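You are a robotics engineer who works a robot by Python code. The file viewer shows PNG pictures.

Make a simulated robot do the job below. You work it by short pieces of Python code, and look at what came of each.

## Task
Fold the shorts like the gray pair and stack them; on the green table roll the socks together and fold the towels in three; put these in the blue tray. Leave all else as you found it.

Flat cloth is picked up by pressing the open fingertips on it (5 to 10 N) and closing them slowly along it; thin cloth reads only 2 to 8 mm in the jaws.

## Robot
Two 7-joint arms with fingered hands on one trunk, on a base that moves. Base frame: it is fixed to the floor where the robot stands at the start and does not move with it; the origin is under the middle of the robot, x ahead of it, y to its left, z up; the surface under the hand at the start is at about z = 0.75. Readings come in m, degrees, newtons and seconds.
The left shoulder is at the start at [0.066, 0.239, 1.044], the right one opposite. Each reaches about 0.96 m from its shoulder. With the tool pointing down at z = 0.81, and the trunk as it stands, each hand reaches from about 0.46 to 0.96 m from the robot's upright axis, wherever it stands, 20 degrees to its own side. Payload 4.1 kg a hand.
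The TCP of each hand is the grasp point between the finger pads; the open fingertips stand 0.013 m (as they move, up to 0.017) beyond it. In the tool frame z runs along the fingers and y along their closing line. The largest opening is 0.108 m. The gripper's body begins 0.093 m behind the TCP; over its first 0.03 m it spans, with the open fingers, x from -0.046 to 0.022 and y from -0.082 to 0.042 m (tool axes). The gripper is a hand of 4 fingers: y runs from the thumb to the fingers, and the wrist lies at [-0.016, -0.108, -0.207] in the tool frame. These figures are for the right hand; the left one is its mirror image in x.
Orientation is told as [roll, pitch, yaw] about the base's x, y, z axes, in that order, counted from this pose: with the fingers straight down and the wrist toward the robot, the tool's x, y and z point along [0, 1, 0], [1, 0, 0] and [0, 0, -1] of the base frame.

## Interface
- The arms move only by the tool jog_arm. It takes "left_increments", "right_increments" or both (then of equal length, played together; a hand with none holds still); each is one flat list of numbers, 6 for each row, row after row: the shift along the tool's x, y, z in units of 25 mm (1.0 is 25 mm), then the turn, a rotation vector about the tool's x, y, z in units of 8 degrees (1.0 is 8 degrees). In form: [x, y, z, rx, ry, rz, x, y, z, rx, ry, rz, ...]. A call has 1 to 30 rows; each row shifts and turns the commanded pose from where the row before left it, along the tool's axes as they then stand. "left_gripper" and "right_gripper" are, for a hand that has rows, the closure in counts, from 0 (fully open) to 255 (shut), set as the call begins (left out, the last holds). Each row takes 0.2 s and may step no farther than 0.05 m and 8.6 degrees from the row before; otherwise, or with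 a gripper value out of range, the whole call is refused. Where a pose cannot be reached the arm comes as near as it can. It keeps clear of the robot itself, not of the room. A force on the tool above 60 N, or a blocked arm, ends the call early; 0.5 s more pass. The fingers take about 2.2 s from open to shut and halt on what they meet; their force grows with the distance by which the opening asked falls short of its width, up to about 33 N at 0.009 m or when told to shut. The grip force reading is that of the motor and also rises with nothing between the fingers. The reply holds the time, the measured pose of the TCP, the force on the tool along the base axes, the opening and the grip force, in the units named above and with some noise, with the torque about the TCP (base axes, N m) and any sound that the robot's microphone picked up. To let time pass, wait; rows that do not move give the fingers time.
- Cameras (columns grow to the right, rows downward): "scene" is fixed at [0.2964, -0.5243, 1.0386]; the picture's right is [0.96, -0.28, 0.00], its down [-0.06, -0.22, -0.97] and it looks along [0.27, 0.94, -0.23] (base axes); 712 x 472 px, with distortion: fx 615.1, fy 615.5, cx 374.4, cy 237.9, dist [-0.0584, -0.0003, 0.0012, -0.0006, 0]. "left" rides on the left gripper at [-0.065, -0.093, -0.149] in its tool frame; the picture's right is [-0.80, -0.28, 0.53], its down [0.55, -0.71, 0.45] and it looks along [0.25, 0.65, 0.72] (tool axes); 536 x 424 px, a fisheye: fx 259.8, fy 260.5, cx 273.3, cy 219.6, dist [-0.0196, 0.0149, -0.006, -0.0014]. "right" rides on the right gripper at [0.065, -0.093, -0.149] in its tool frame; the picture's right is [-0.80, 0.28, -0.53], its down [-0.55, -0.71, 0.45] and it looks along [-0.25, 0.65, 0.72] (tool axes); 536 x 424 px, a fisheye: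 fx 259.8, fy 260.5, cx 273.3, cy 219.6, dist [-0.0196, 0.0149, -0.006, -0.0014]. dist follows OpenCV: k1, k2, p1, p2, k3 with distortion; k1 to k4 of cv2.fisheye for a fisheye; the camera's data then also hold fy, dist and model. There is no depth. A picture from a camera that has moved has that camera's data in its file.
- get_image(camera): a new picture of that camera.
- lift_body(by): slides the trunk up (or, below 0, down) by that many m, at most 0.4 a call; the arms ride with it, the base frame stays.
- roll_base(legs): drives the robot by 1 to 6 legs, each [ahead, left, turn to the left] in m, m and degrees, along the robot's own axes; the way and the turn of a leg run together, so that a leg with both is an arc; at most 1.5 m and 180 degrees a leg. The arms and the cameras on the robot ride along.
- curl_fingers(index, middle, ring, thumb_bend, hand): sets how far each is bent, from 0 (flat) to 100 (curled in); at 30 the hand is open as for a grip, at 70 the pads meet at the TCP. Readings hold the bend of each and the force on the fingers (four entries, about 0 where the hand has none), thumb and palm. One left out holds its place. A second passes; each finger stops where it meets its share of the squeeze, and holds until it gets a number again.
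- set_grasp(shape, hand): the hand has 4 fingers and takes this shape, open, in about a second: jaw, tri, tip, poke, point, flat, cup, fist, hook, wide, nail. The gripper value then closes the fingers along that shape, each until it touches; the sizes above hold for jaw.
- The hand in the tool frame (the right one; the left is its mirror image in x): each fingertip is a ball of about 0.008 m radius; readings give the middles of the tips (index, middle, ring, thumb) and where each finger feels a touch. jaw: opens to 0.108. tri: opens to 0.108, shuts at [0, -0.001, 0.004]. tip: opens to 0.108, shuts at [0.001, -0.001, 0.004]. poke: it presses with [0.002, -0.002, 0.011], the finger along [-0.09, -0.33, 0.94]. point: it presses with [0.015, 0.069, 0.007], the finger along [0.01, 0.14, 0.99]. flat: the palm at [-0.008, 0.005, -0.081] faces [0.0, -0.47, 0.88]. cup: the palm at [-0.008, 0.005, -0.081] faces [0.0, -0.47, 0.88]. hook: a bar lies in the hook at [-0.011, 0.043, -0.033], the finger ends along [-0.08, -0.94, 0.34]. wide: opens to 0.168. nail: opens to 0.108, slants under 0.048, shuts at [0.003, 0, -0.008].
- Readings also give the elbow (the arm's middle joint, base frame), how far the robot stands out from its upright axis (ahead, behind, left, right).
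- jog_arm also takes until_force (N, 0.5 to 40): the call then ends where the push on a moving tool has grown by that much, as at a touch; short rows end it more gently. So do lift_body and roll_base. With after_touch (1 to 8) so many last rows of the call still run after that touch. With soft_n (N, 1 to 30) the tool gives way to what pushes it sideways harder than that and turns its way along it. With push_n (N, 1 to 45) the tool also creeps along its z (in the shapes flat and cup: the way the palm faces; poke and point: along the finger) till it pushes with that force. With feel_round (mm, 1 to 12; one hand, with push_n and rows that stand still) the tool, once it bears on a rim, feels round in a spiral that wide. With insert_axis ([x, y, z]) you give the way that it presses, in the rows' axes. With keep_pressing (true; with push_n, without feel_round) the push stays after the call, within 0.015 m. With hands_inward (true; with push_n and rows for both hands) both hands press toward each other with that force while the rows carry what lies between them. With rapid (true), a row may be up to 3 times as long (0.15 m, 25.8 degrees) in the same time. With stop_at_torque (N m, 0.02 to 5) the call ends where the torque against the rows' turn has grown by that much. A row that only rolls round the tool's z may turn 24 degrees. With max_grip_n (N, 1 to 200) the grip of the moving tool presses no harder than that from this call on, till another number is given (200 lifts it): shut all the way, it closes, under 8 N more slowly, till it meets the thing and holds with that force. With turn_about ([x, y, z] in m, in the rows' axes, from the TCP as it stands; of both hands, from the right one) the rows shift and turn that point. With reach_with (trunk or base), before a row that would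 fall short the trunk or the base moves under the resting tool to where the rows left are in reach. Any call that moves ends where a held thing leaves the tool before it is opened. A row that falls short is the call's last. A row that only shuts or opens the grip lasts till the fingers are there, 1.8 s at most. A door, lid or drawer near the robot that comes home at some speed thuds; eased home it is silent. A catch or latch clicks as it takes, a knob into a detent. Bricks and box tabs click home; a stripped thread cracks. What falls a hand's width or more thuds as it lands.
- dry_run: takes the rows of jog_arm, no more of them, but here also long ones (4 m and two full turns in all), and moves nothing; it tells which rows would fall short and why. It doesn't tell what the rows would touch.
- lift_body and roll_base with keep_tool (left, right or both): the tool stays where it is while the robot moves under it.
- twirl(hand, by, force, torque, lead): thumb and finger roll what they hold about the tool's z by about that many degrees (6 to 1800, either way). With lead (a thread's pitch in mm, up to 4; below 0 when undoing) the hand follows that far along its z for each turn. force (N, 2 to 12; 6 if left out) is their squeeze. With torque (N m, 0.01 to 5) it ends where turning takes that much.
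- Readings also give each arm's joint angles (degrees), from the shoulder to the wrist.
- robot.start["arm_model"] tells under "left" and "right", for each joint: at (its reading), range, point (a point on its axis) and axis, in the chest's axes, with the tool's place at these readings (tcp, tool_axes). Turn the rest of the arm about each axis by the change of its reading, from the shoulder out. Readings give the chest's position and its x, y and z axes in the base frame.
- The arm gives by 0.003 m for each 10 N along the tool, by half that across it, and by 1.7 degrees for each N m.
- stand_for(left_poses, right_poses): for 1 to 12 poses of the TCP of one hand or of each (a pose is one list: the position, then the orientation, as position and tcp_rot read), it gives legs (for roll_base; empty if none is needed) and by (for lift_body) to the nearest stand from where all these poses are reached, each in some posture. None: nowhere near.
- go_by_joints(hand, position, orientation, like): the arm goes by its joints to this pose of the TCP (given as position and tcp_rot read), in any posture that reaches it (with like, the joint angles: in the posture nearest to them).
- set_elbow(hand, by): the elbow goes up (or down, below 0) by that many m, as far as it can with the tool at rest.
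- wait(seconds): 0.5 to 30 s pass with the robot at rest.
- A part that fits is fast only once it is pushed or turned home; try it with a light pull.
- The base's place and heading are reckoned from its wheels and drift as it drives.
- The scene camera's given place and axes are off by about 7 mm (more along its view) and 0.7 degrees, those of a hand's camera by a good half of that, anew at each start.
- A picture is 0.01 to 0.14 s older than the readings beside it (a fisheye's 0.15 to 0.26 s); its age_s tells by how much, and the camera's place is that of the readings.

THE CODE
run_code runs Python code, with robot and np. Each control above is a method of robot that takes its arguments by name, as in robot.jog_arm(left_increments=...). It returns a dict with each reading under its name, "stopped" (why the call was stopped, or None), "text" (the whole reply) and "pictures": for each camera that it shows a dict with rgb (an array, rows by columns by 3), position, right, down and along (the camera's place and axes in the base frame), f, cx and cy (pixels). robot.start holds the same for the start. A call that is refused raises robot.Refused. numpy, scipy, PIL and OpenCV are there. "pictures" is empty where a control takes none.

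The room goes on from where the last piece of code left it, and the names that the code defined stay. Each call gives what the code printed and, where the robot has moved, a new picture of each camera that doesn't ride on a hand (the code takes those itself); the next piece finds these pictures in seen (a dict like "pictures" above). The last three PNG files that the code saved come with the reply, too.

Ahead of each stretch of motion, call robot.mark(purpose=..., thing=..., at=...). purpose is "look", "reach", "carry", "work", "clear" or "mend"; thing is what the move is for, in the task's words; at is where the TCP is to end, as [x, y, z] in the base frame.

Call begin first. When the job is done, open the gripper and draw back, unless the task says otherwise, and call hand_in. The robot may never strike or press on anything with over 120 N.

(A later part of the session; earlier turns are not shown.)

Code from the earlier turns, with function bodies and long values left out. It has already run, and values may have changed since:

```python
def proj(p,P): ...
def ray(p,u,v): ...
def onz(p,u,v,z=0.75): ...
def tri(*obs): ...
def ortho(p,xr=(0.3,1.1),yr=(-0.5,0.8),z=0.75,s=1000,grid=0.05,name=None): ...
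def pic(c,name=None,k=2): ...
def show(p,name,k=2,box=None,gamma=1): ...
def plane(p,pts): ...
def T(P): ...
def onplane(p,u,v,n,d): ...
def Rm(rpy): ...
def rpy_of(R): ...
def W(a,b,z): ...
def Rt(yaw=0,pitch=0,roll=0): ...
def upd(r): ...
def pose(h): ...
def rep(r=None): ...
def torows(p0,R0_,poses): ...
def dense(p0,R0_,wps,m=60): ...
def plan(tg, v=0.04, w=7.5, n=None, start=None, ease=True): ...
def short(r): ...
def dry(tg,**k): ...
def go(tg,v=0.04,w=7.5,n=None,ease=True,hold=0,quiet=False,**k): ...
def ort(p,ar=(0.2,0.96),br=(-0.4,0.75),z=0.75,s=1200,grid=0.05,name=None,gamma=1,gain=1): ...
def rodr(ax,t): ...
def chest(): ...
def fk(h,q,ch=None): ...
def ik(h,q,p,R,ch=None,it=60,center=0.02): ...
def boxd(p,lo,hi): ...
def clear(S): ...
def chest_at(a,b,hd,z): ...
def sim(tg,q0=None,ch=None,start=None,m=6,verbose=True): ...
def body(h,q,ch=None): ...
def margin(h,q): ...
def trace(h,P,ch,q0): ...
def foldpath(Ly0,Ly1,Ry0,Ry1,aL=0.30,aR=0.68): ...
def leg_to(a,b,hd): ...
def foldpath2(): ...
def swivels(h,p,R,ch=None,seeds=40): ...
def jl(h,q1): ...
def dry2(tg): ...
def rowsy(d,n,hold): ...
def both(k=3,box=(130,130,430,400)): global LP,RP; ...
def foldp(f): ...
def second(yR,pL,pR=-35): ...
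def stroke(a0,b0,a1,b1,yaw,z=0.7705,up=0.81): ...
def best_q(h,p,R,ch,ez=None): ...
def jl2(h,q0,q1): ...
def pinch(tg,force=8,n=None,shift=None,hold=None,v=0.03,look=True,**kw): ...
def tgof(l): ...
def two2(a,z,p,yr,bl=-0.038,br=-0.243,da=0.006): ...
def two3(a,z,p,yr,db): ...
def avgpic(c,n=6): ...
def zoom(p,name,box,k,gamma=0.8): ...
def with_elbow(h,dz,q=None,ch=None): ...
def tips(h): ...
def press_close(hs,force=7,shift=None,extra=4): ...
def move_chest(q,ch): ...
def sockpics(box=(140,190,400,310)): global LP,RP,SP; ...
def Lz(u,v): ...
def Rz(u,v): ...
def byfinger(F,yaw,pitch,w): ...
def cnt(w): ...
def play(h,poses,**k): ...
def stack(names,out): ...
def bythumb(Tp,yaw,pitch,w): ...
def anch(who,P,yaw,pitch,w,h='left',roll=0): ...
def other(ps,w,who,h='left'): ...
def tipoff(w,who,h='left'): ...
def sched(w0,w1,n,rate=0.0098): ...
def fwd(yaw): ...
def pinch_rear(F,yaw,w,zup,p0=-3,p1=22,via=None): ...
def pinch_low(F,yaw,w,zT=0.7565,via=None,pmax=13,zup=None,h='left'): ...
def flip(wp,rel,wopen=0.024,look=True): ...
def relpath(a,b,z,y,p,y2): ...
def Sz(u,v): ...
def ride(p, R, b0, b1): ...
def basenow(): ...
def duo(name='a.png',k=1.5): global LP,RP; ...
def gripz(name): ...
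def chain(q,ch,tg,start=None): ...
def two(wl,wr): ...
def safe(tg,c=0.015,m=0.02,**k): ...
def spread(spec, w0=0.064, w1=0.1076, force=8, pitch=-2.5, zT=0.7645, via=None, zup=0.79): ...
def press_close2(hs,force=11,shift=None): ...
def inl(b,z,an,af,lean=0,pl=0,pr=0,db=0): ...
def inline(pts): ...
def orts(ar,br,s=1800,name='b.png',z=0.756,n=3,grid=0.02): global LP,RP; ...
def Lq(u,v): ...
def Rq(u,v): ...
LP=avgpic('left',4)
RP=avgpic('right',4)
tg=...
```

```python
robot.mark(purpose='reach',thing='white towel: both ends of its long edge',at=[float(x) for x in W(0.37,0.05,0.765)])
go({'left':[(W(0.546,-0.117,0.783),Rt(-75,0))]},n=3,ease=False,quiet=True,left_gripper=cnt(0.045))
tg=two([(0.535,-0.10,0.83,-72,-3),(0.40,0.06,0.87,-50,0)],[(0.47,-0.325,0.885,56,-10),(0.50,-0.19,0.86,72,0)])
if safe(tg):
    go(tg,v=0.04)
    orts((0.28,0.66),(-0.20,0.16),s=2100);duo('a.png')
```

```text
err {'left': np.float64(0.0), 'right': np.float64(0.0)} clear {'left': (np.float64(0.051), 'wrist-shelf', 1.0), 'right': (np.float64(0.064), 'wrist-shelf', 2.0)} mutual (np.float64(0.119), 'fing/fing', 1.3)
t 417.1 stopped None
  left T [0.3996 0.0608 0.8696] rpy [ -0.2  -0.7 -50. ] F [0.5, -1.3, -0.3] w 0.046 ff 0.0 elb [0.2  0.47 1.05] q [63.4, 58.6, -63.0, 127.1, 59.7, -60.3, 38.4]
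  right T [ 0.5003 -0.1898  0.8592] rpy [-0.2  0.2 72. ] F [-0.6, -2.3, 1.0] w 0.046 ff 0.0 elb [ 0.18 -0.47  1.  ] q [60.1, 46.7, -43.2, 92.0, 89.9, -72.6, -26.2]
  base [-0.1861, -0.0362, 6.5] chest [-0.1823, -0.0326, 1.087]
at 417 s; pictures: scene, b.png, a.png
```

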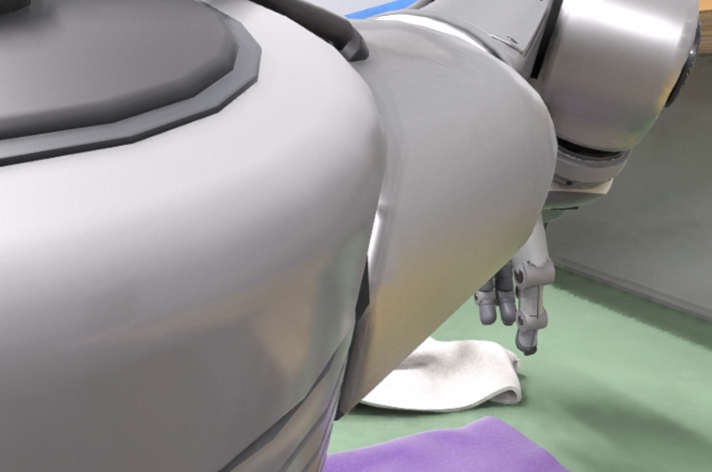

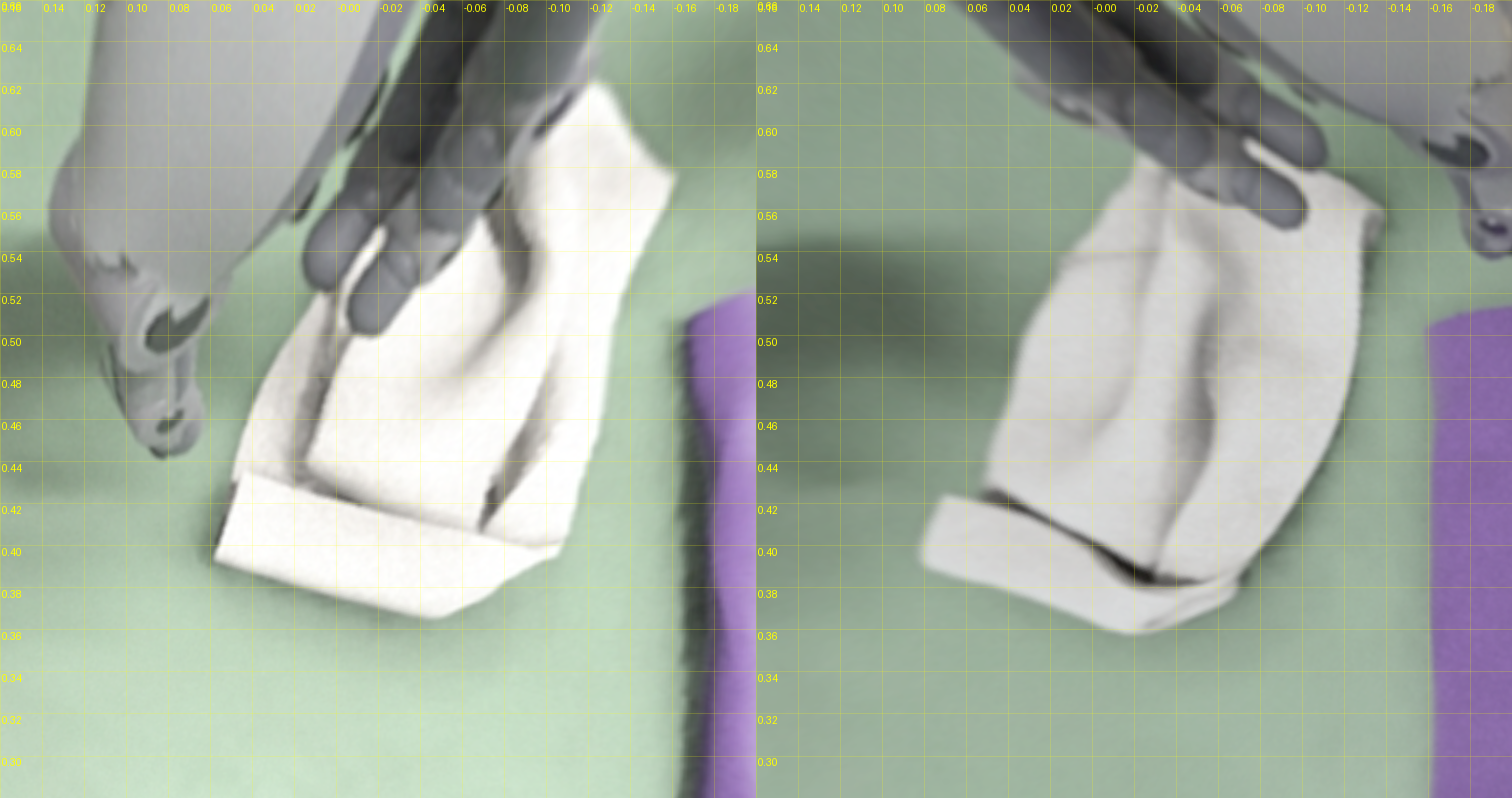

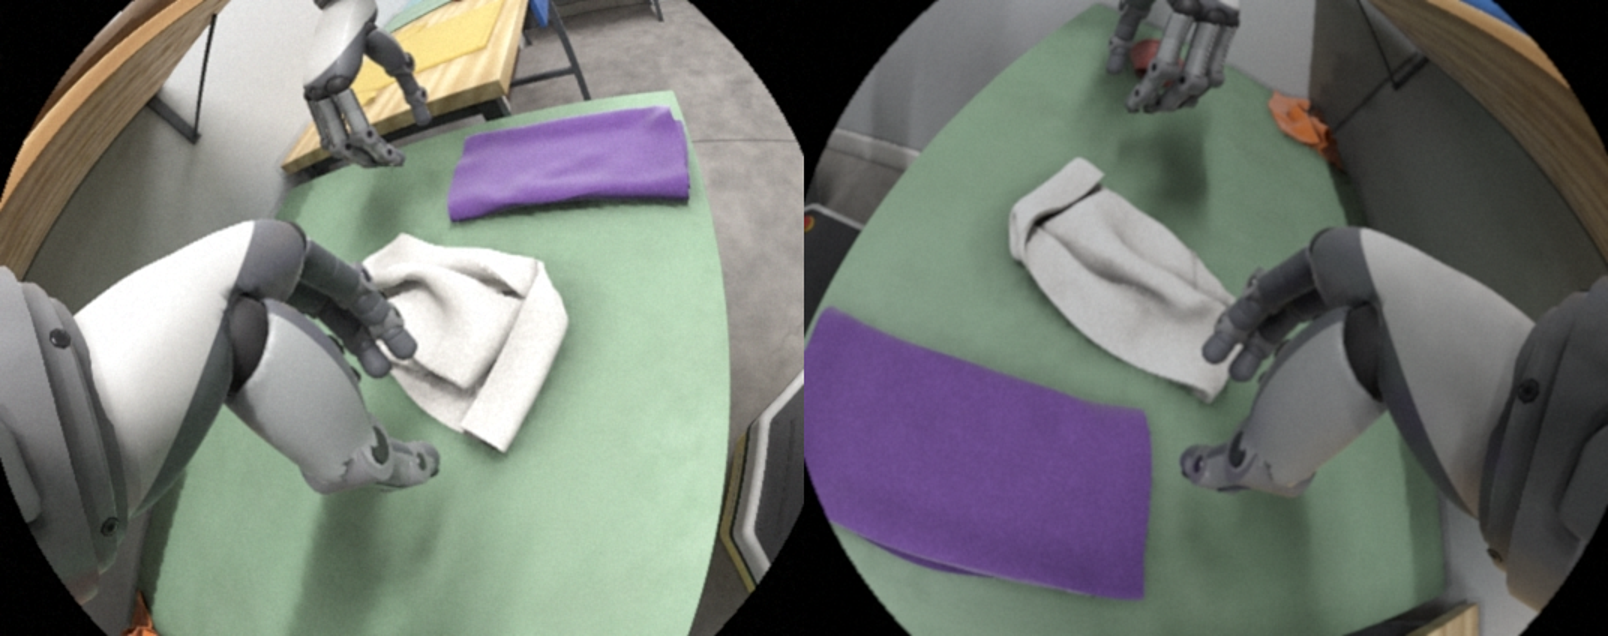

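```python
import inspect
print(pose('left'),pose('right'),basenow())
orts((0.25,0.70),(-0.32,0.25),1600,'o1.png',0.756)
duo('d1.png')
```

```text
(array([0.3847, 0.1239, 0.8696]), array([[ 0.65344891,  0.75693856,  0.00696729],
       [ 0.75696258, -0.65337184, -0.0106252 ],
       [-0.00349039,  0.012217  , -0.99991928]])) (array([ 0.5242, -0.1074,  0.8592]), array([[-0.98822422,  0.1529849 ,  0.00291554],
       [ 0.15297286,  0.98822236, -0.00398356],
       [-0.00349063, -0.00349065, -0.99998782]])) (np.float64(-0.18949375792452747), np.float64(-0.005980443766191704), -2.6999999999999993)
at 417 s; pictures: o1.png, d1.png
```

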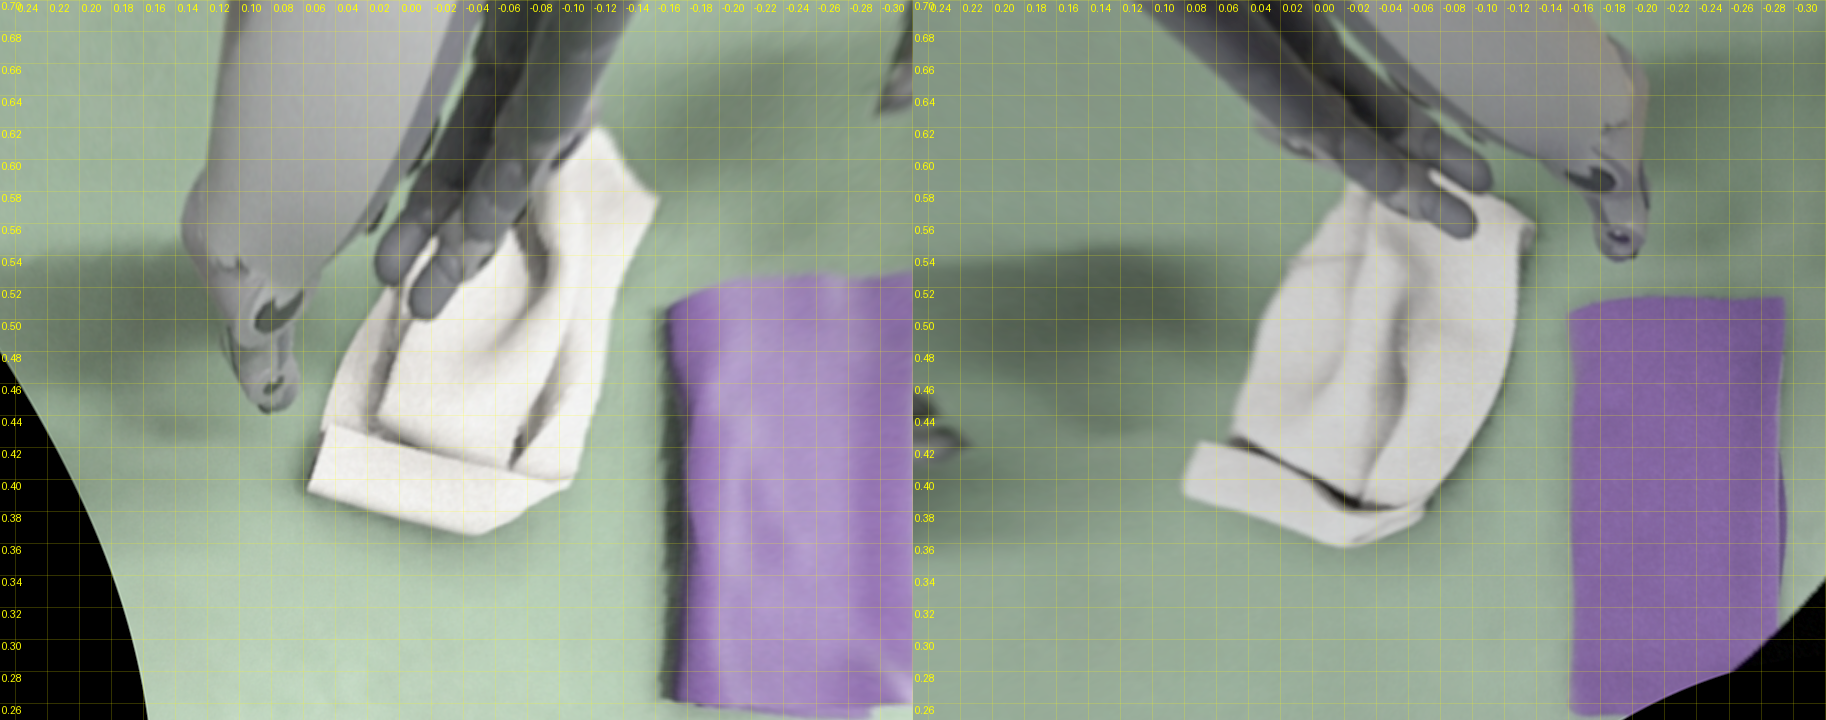

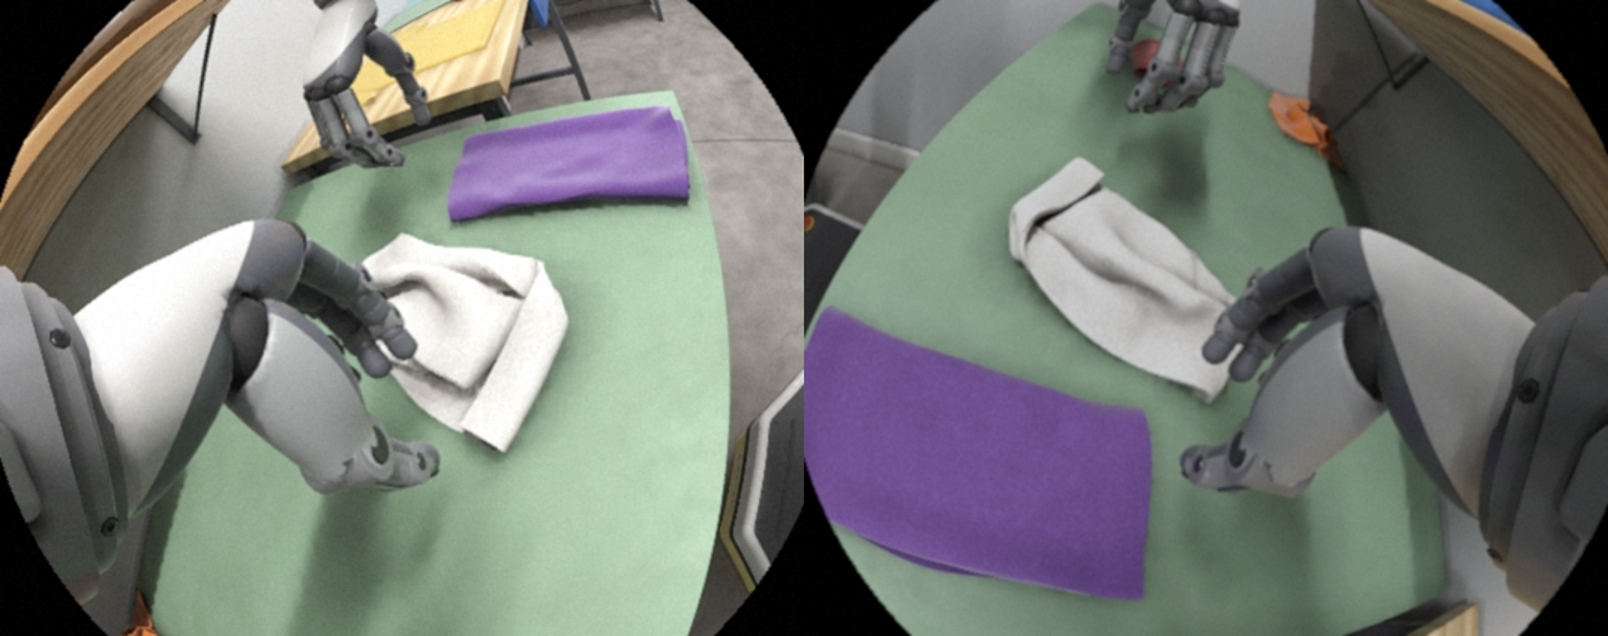

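```python
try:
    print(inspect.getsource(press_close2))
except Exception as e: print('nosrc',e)
import dis
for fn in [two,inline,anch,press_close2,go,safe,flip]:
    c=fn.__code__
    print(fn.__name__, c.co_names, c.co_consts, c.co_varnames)
print(two([(0.4,0.06,0.8,-50,-0.8)],[(0.5,-0.1,0.8,72,-0.8)]))
print(anch('T',(0.4,0.06,0.76),-50,-0.8,0.045,'left'))
print(inline([(0.0,1.0,0.29,0.487,8)]))
L=avgpic('left'); R_=avgpic('right')
zoom(L,'z1.png',(220,130,400,320),5,1.3); zoom(R_,'z2.png',(110,90,320,290),5,1.3)
zoom(pic('scene'),'z3.png',(0,100,712,400),2.5,1.0)
```

```text
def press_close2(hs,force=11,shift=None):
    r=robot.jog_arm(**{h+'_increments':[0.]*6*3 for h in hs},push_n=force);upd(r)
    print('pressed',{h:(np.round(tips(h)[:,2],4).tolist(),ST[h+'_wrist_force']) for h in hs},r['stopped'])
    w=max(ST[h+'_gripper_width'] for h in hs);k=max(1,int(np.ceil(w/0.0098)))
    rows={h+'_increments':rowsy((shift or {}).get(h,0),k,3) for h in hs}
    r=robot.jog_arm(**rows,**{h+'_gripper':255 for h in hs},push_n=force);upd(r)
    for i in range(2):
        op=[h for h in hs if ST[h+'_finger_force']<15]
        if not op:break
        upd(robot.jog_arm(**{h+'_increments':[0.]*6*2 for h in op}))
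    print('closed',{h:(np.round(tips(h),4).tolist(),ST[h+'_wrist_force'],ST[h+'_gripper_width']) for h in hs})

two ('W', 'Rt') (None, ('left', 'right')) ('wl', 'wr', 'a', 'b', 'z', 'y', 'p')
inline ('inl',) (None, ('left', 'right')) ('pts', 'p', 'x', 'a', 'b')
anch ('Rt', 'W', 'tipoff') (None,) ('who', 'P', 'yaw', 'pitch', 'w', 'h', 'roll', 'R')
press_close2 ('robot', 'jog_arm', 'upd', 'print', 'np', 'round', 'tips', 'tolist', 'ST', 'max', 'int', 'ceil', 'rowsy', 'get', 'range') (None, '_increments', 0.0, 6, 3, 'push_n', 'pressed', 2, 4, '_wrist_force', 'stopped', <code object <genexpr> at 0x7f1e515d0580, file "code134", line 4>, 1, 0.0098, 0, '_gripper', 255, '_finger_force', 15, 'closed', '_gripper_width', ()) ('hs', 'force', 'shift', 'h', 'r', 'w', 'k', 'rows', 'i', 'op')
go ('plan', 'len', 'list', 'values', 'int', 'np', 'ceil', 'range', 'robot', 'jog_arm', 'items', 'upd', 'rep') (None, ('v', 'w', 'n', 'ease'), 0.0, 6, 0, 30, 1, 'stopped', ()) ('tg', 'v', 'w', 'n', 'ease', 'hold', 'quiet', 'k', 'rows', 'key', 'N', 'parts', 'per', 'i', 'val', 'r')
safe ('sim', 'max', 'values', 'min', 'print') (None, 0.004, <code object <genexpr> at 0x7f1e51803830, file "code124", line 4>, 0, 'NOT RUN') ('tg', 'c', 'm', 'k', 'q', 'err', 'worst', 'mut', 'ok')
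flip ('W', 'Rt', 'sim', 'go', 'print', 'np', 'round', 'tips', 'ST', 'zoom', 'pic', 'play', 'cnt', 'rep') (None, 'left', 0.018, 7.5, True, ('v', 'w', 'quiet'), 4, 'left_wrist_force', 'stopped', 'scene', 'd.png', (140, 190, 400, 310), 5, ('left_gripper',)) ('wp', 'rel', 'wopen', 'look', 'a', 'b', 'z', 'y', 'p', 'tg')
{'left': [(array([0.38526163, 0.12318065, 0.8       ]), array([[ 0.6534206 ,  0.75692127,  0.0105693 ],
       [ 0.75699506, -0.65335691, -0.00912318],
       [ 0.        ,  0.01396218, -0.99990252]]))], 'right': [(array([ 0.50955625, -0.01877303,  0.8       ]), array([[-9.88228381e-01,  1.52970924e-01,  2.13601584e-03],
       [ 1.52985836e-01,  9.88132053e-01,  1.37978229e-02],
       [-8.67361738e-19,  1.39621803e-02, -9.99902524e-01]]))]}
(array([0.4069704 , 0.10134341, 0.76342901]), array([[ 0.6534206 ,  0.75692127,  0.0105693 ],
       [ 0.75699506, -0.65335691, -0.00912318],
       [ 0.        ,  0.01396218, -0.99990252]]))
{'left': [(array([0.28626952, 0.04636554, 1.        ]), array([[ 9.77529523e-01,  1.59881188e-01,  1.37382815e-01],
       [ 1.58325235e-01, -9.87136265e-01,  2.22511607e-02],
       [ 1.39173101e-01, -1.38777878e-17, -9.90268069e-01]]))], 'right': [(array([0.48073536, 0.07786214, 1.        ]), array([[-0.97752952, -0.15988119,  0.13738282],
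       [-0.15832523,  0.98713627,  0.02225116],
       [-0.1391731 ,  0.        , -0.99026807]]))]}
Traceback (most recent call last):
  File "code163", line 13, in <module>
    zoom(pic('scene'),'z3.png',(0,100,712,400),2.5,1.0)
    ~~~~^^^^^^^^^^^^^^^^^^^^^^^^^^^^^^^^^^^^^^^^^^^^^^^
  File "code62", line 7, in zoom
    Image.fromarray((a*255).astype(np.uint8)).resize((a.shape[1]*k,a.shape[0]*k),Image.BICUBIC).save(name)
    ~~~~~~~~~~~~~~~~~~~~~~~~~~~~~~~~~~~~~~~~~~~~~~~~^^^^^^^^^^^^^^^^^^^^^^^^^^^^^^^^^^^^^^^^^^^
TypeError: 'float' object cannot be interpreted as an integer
at 417 s; pictures: z1.png, z2.png
```

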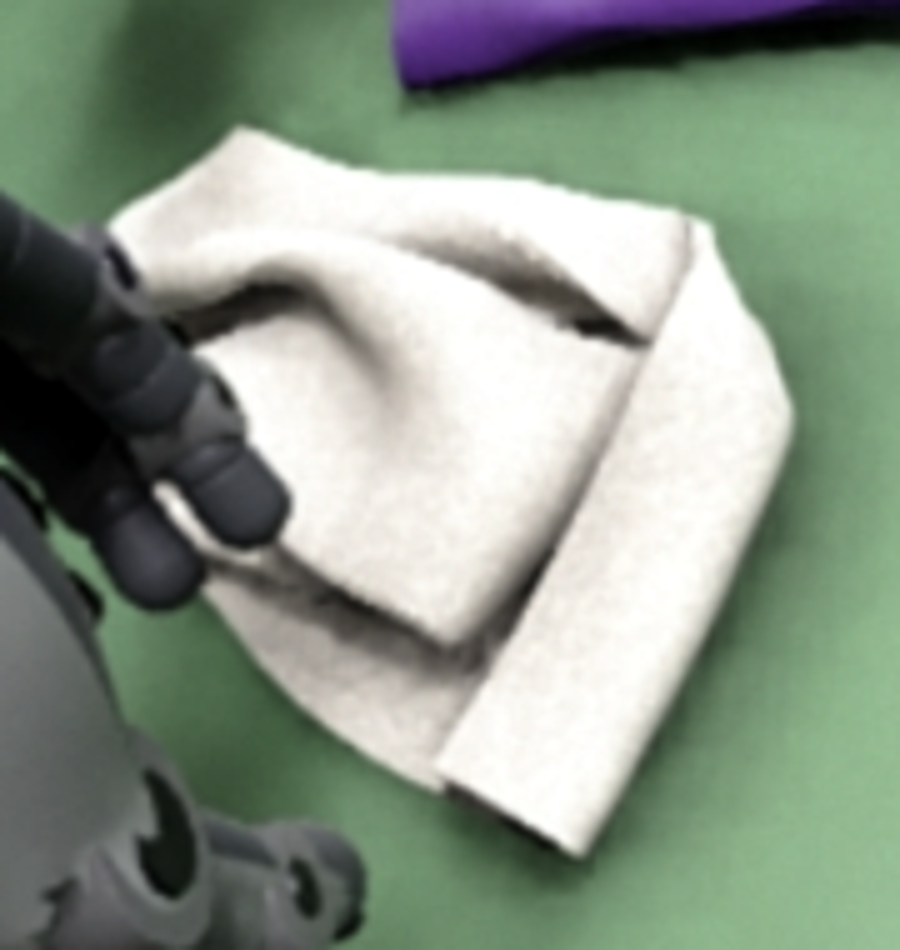

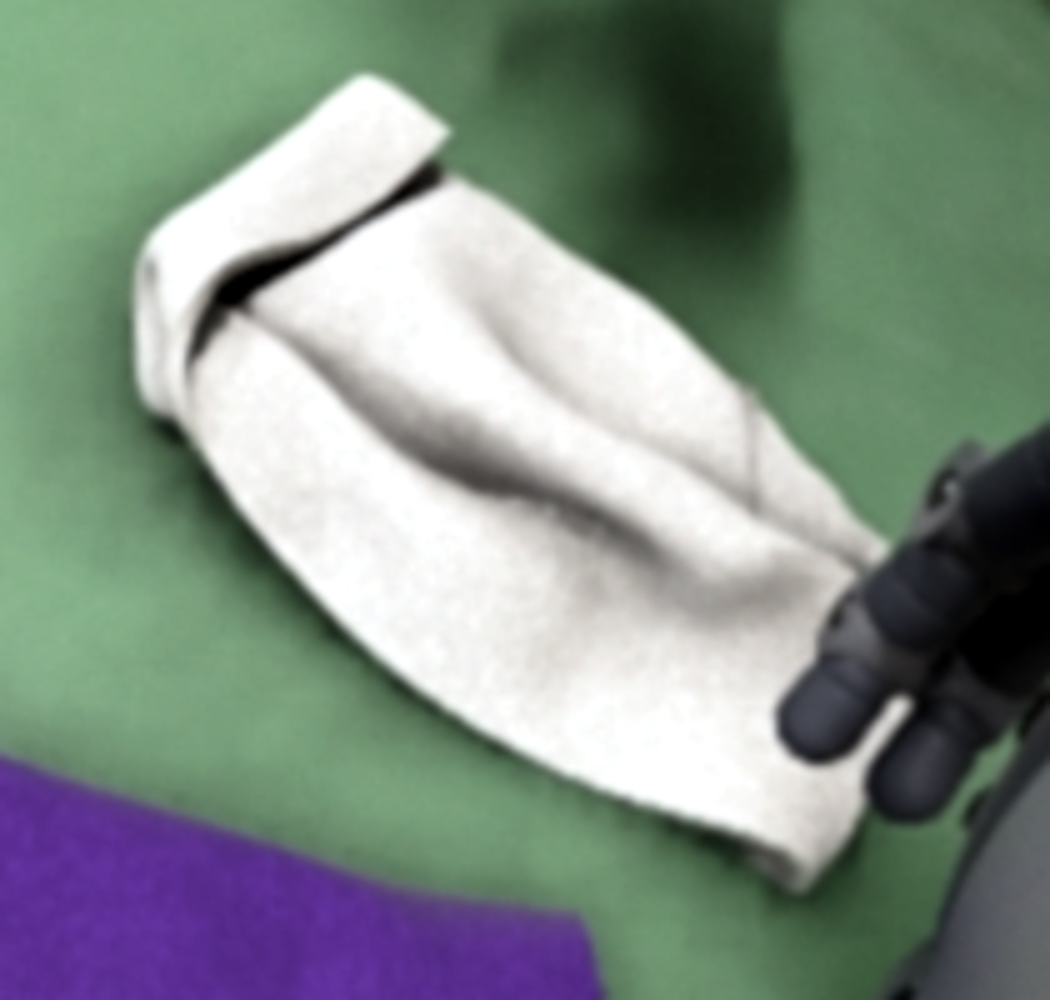

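```python
import time
S=avgpic('scene')
for P in [(0.425,0.06,0.76),(0.59,-0.03,0.755),(0.555,-0.13,0.755)]:
    print(proj(S,W(*P)))
zoom(S,'z3.png',(170,190,470,300),6,1.3)
ort(R_,(0.34,0.66),(-0.18,0.12),0.756,3000,0.02,'o2.png',1.5)
```

```text
[312.40170809 343.61059825]
[477.31603167 351.44694956]
[506.17241613 395.66864297]
at 417 s; pictures: z3.png, o2.png
```

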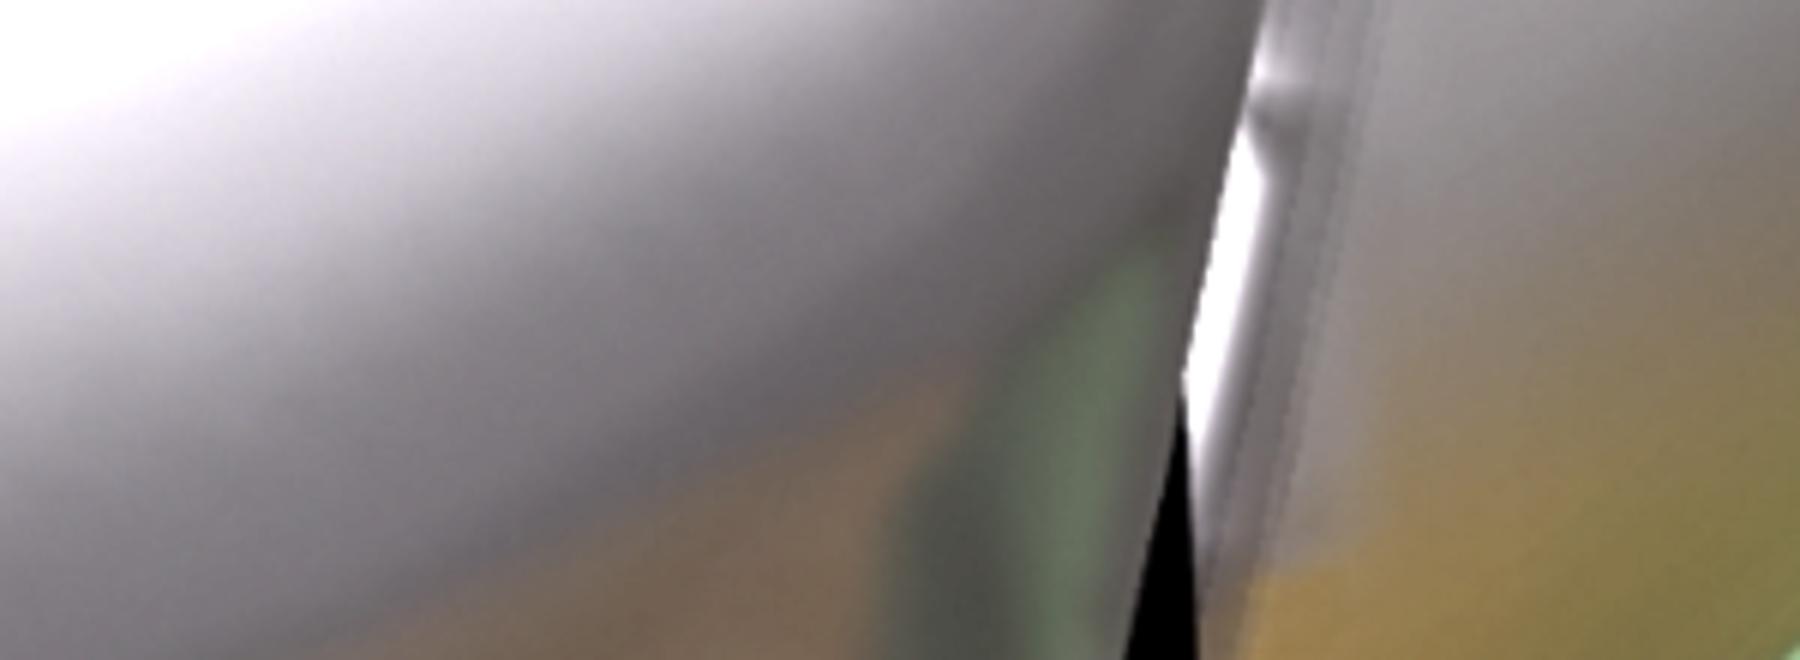

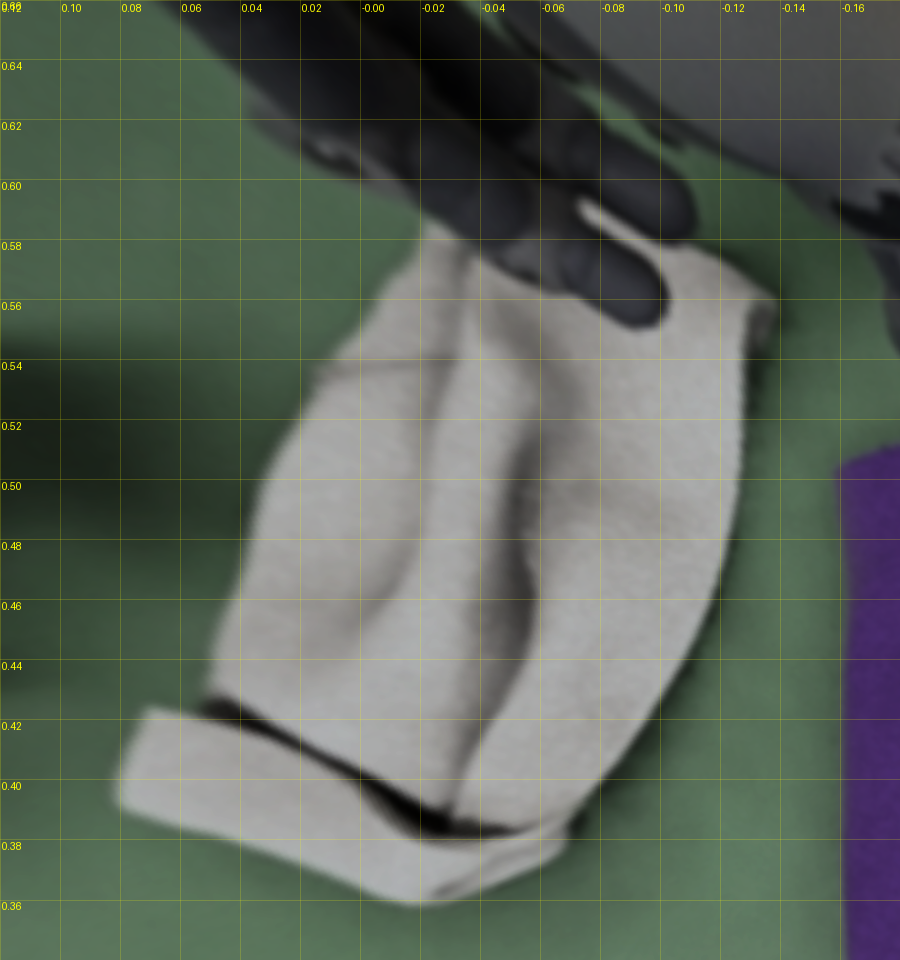

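```python
for nm,l,r in [('corner',(308,284),(200.4,116)),('foldend',(336,301),(183,104.4)),('NR',(268,155.5),(270,268))]:
    X,e=tri((L,*l),(R_,*r));print(nm,np.round(T(X),4),e)
tg={'left':[(W(0.402,0.045,0.83),Rt(-85,-0.8)),(W(0.402,0.037,0.795),Rt(-105,-0.8)),(W(0.402,0.037,0.768),Rt(-105,-0.8))]}
sim(tg,verbose=2);
```

```text
corner [0.4241 0.0482 0.7729] [array([-0.6,  0. ]), array([-0.4,  0.1])]
foldend [0.391  0.0605 0.7698] [array([-2.8,  0.1]), array([-1.9,  0.1])]
NR [ 0.5537 -0.1444  0.7709] [array([1.3, 0.1]), array([ 1.9, -0.5])]
0 {'left': ([63, 59, -63, 127, 60, -60, 38], [0.21, 0.47, 1.05])}
1 {'left': ([66, 55, -65, 114, 91, -53, -14], [0.22, 0.45, 1.05])}
2 {'left': ([65, 48, -63, 103, 104, -62, -43], [0.24, 0.41, 1.03])}
3 {'left': ([62, 47, -63, 102, 101, -62, -44], [0.24, 0.41, 1.01])}
err {'left': np.float64(0.0)} clear {'left': (np.float64(0.067), 'palm-table', 3.0)} mutual (np.float64(0.136), 'palm/fing', 2.0)
at 417 s; pictures: none, as the robot has not moved
```

```python
yaw=-105;f=np.array([np.cos(np.radians(yaw)),np.sin(np.radians(yaw))])
e=np.array([0.404,0.055])
th=e-0.011*f
P,Rr=anch('T',(th[0],th[1],0.7615),yaw,-5,0.035,'left');print(T(P))
t=T(P)
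tg={'left':[(W(t[0],t[1]+0.01,0.835),Rt(-85,-3)),(W(t[0],t[1],0.80),Rr),(P,Rr)]}
if safe(tg):
    robot.mark(purpose='reach',thing='white towel',at=P.tolist())
    go(tg,v=0.025,left_gripper=cnt(0.035))
    print(np.round(tips('left'),4))
    duo('d1.png');gripz('g1.png')
```

```text
[0.3986854  0.0413562  0.76674718]
err {'left': np.float64(0.0)} clear {'left': (np.float64(0.068), 'palm-table', 3.0)} mutual (np.float64(0.144), 'fing/fing', 0.8)
t 419.5 stopped None
  left T [0.3984 0.0418 0.767 ] rpy [  -0.3   -5.  -105. ] F [0.2, -1.3, 2.6] w 0.0363 ff 0.1 elb [0.23 0.42 1.01] q [62.2, 48.9, -63.6, 102.0, 106.3, -58.2, -47.8]
  right T [ 0.5003 -0.1893  0.86  ] rpy [-0.3  0.1 72. ] F [0.0, -0.6, 0.1] w 0.046 ff 0.0 elb [ 0.18 -0.47  1.  ] q [60.1, 46.8, -43.1, 92.2, 89.9, -72.5, -26.1]
  base [-0.1861, -0.0362, 6.5] chest [-0.1821, -0.0327, 1.0867]
[[0.3838 0.0198 0.7648]
 [0.4021 0.0148 0.7651]
 [0.4193 0.0091 0.7689]
 [0.4072 0.0659 0.7619]]
at 420 s; pictures: scene, d1.png, g1.png
```

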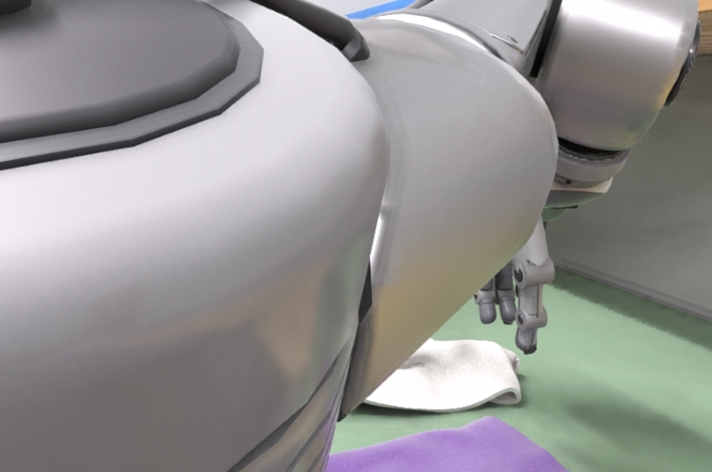

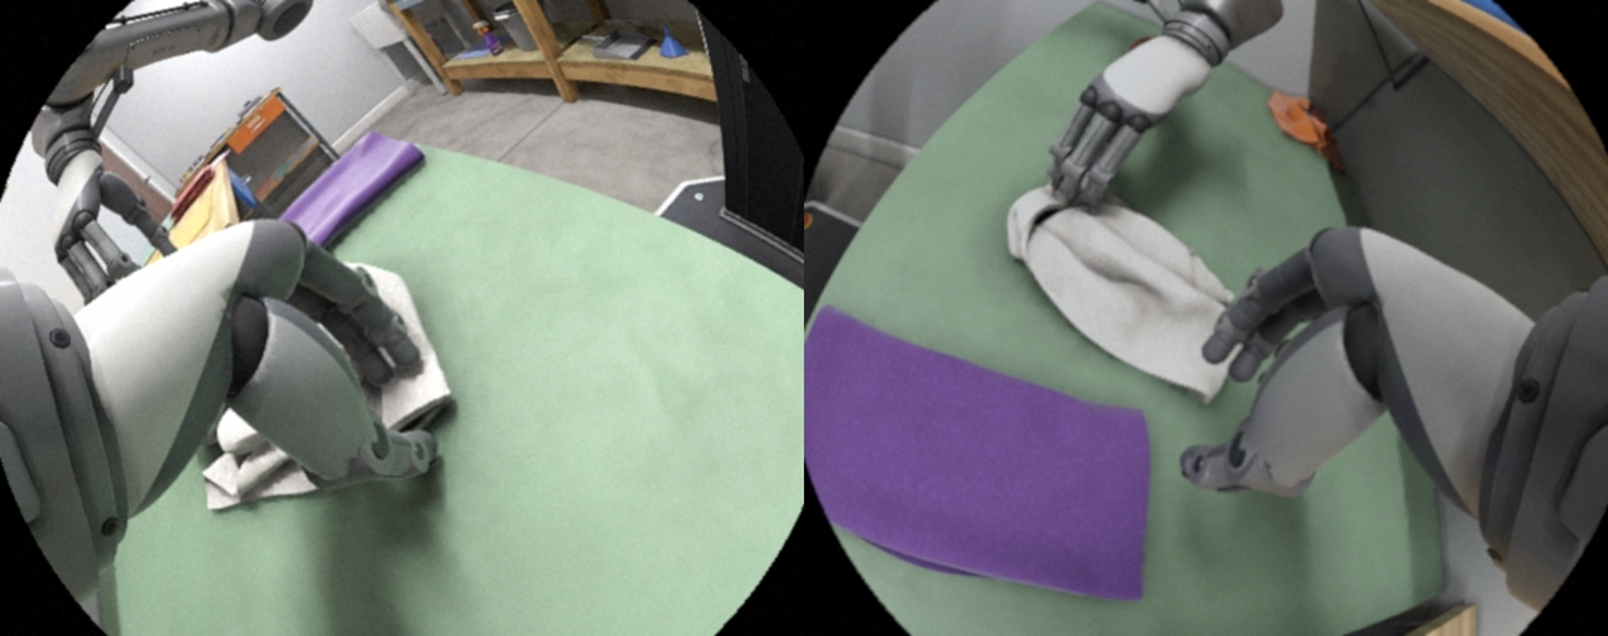

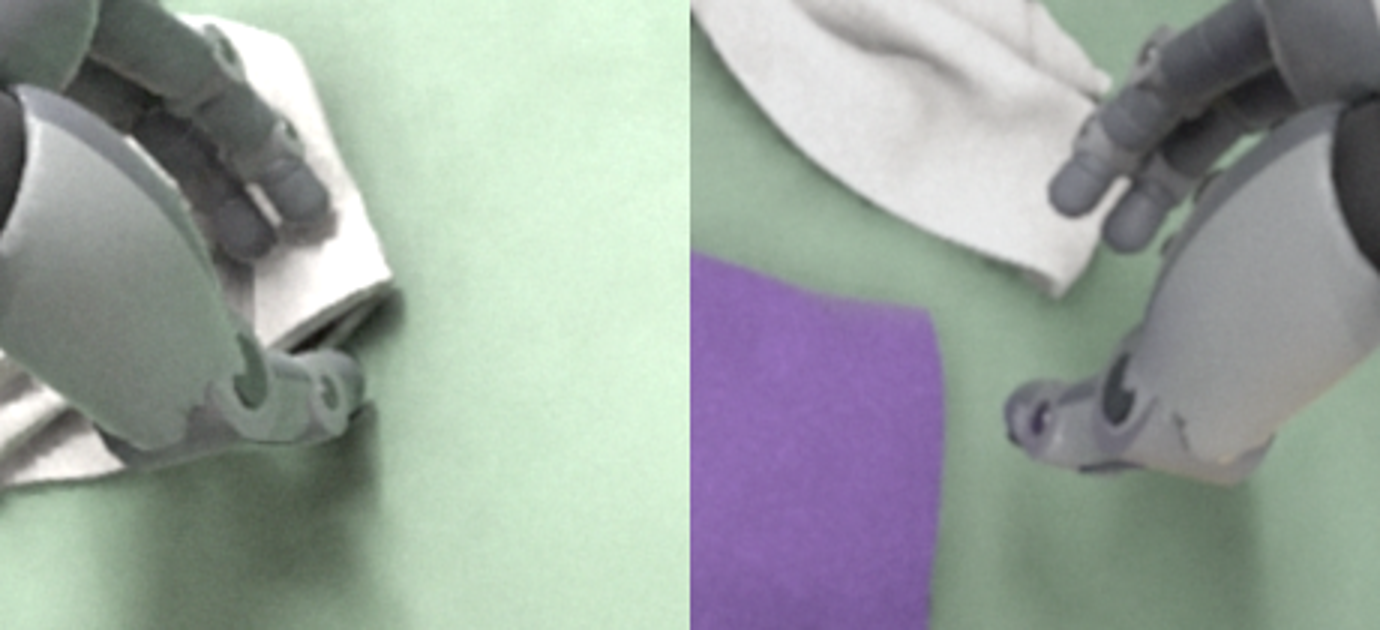

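```python
L=avgpic('left'); zoom(L,'z1.png',(120,250,240,360),8,1.2)
press_close2(['left'],9,shift={'left':0.010})
p,Rr=pose('left');t=T(p)
robot.mark(purpose='work',thing='white towel',at=W(t[0]-0.01,t[1]+0.015,0.81).tolist())
go({'left':[(W(t[0],t[1],0.785),Rr),(W(t[0]-0.01,t[1]+0.015,0.81),Rt(-100,-2))]},v=0.015)
duo('d1.png');gripz('g1.png')
```

```text
pressed {'left': ([0.7629, 0.7636, 0.7673, 0.7603], [1.8, 0.3, 8.3])} None
closed {'left': ([[0.3841, 0.0221, 0.7647], [0.4019, 0.018, 0.7652], [0.4191, 0.0176, 0.7683], [0.3937, 0.035, 0.7651]], [0.1, -1.0, 10.4], 0.0047)}
t 423.8 stopped None
  left T [0.3855 0.0467 0.8054] rpy [   0.    -1.8 -100.1] F [0.9, -1.2, -0.3] w 0.0027 ff 33.2 elb [0.23 0.44 1.04] q [64.9, 53.0, -64.0, 110.4, 101.3, -56.9, -34.7]
  right T [ 0.5004 -0.1894  0.8597] rpy [-0.3  0.1 72. ] F [0.1, -1.4, 0.6] w 0.046 ff 0.1 elb [ 0.18 -0.47  1.  ] q [60.1, 46.8, -43.1, 92.2, 89.9, -72.5, -26.1]
  base [-0.1861, -0.0362, 6.5] chest [-0.1819, -0.0327, 1.0866]
at 424 s; pictures: scene, z1.png, d1.png, g1.png
```

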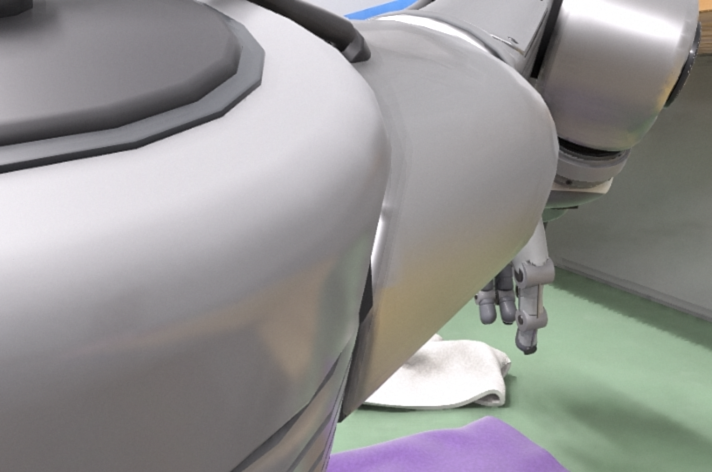

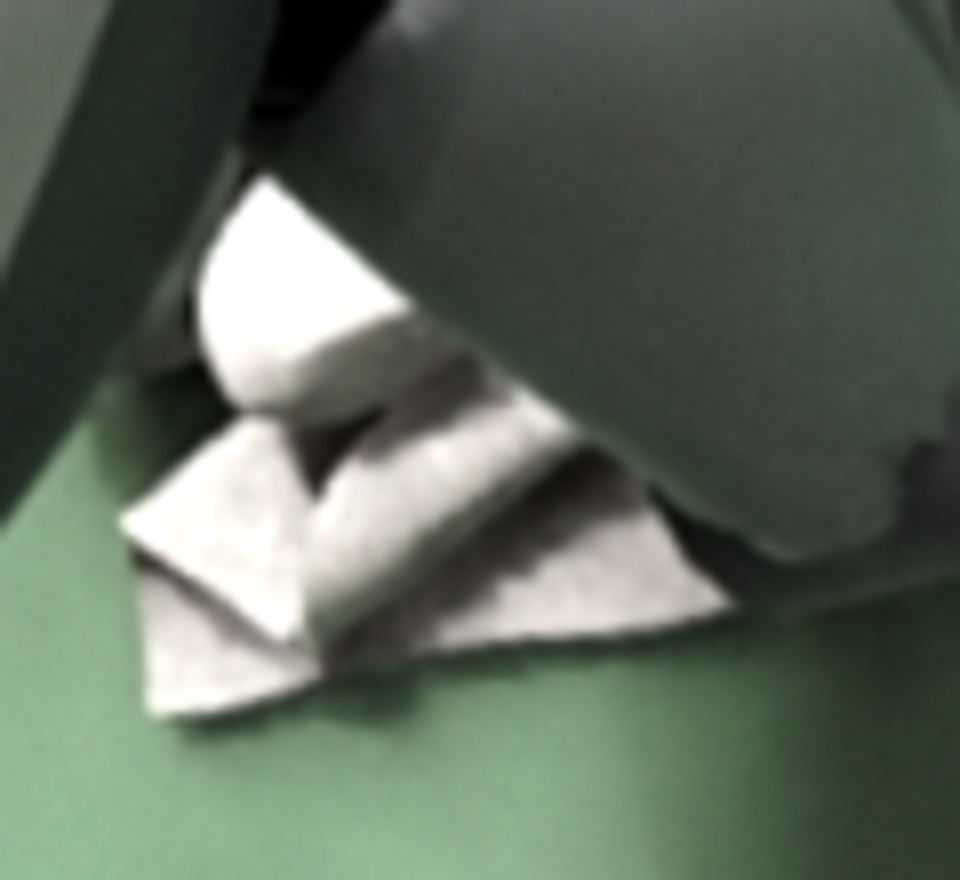

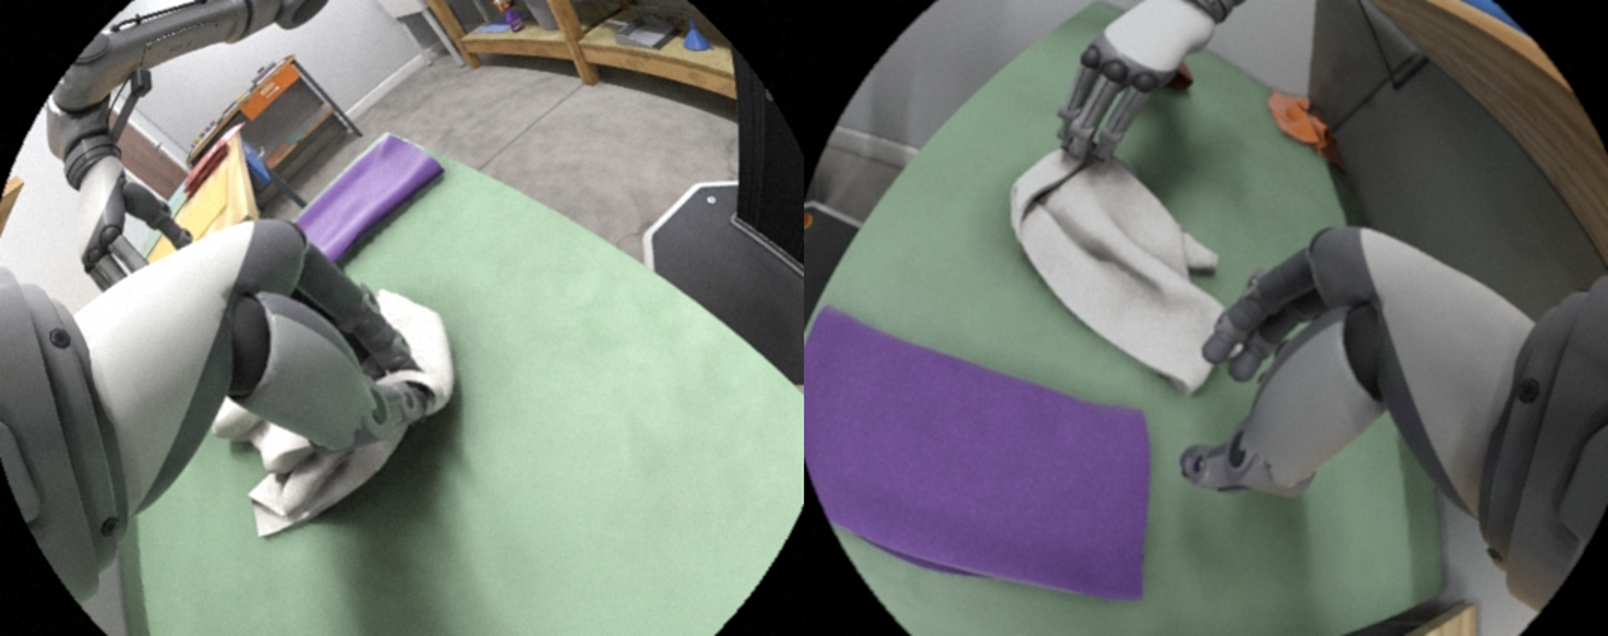

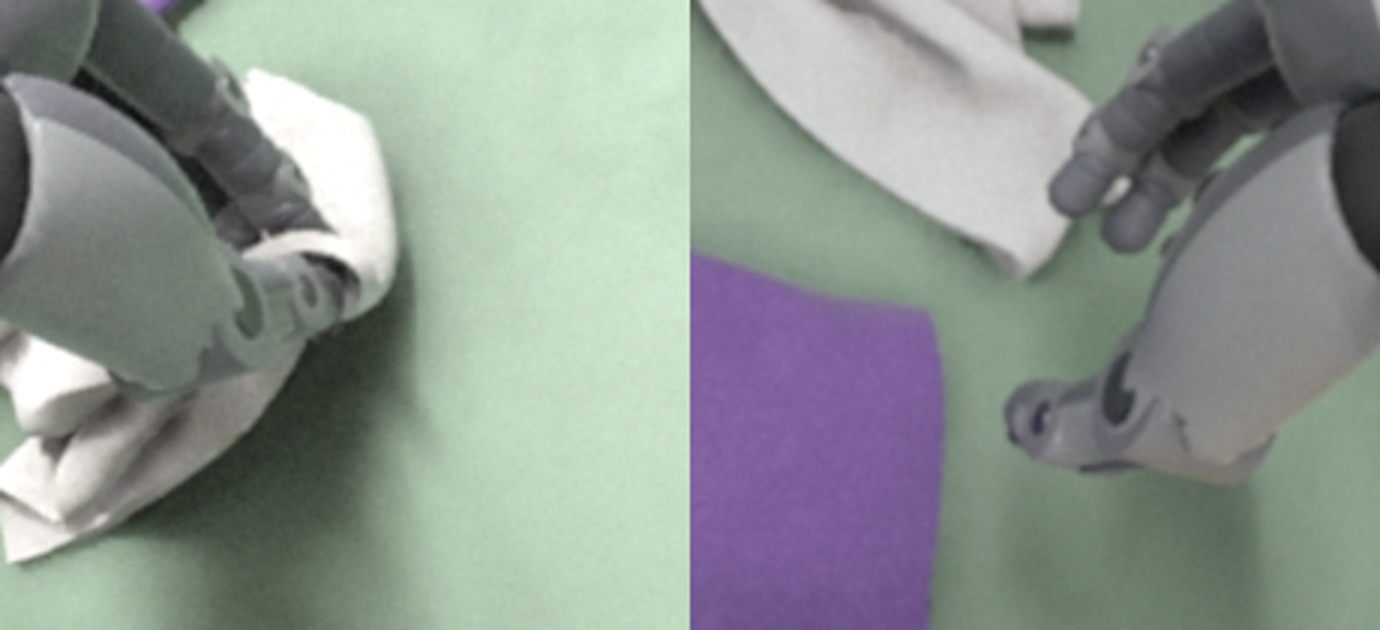

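```python
tg=two([(0.365,0.10,0.80,-90,-1),(0.335,0.19,0.795,-80,-1)],[(0.50,-0.16,0.86,70,0),(0.49,-0.11,0.86,68,0)])
if safe(tg):
    robot.mark(purpose='work',thing='white towel',at=W(0.335,0.19,0.795).tolist())
    go(tg,v=0.018)
    duo('d1.png');orts((0.25,0.65),(-0.2,0.28),1800,'o1.png',0.756)
```

```text
err {'left': np.float64(0.0), 'right': np.float64(0.0)} clear {'left': (np.float64(0.094), 'palm-table', 2.0), 'right': (np.float64(0.067), 'wrist-shelf', 0.0)} mutual (np.float64(0.154), 'palm/fing', 0.0)
t 427.1 stopped None
  left T [0.3341 0.19   0.7959] rpy [ -0.4  -0.7 -79.9] F [-0.1, -1.3, -0.3] w 0.0023 ff 33.6 elb [0.11 0.56 1.08] q [53.3, 77.0, -63.1, 128.0, 92.9, -44.8, -20.2]
  right T [ 0.4897 -0.1107  0.8597] rpy [ 0.3  0.1 68.1] F [0.7, -2.2, 1.4] w 0.046 ff 0.2 elb [ 0.2  -0.43  0.99] q [61.7, 41.2, -46.5, 96.7, 81.6, -70.1, -11.9]
  base [-0.1861, -0.0362, 6.5] chest [-0.1826, -0.0319, 1.0864]
at 427 s; pictures: scene, d1.png, o1.png
```

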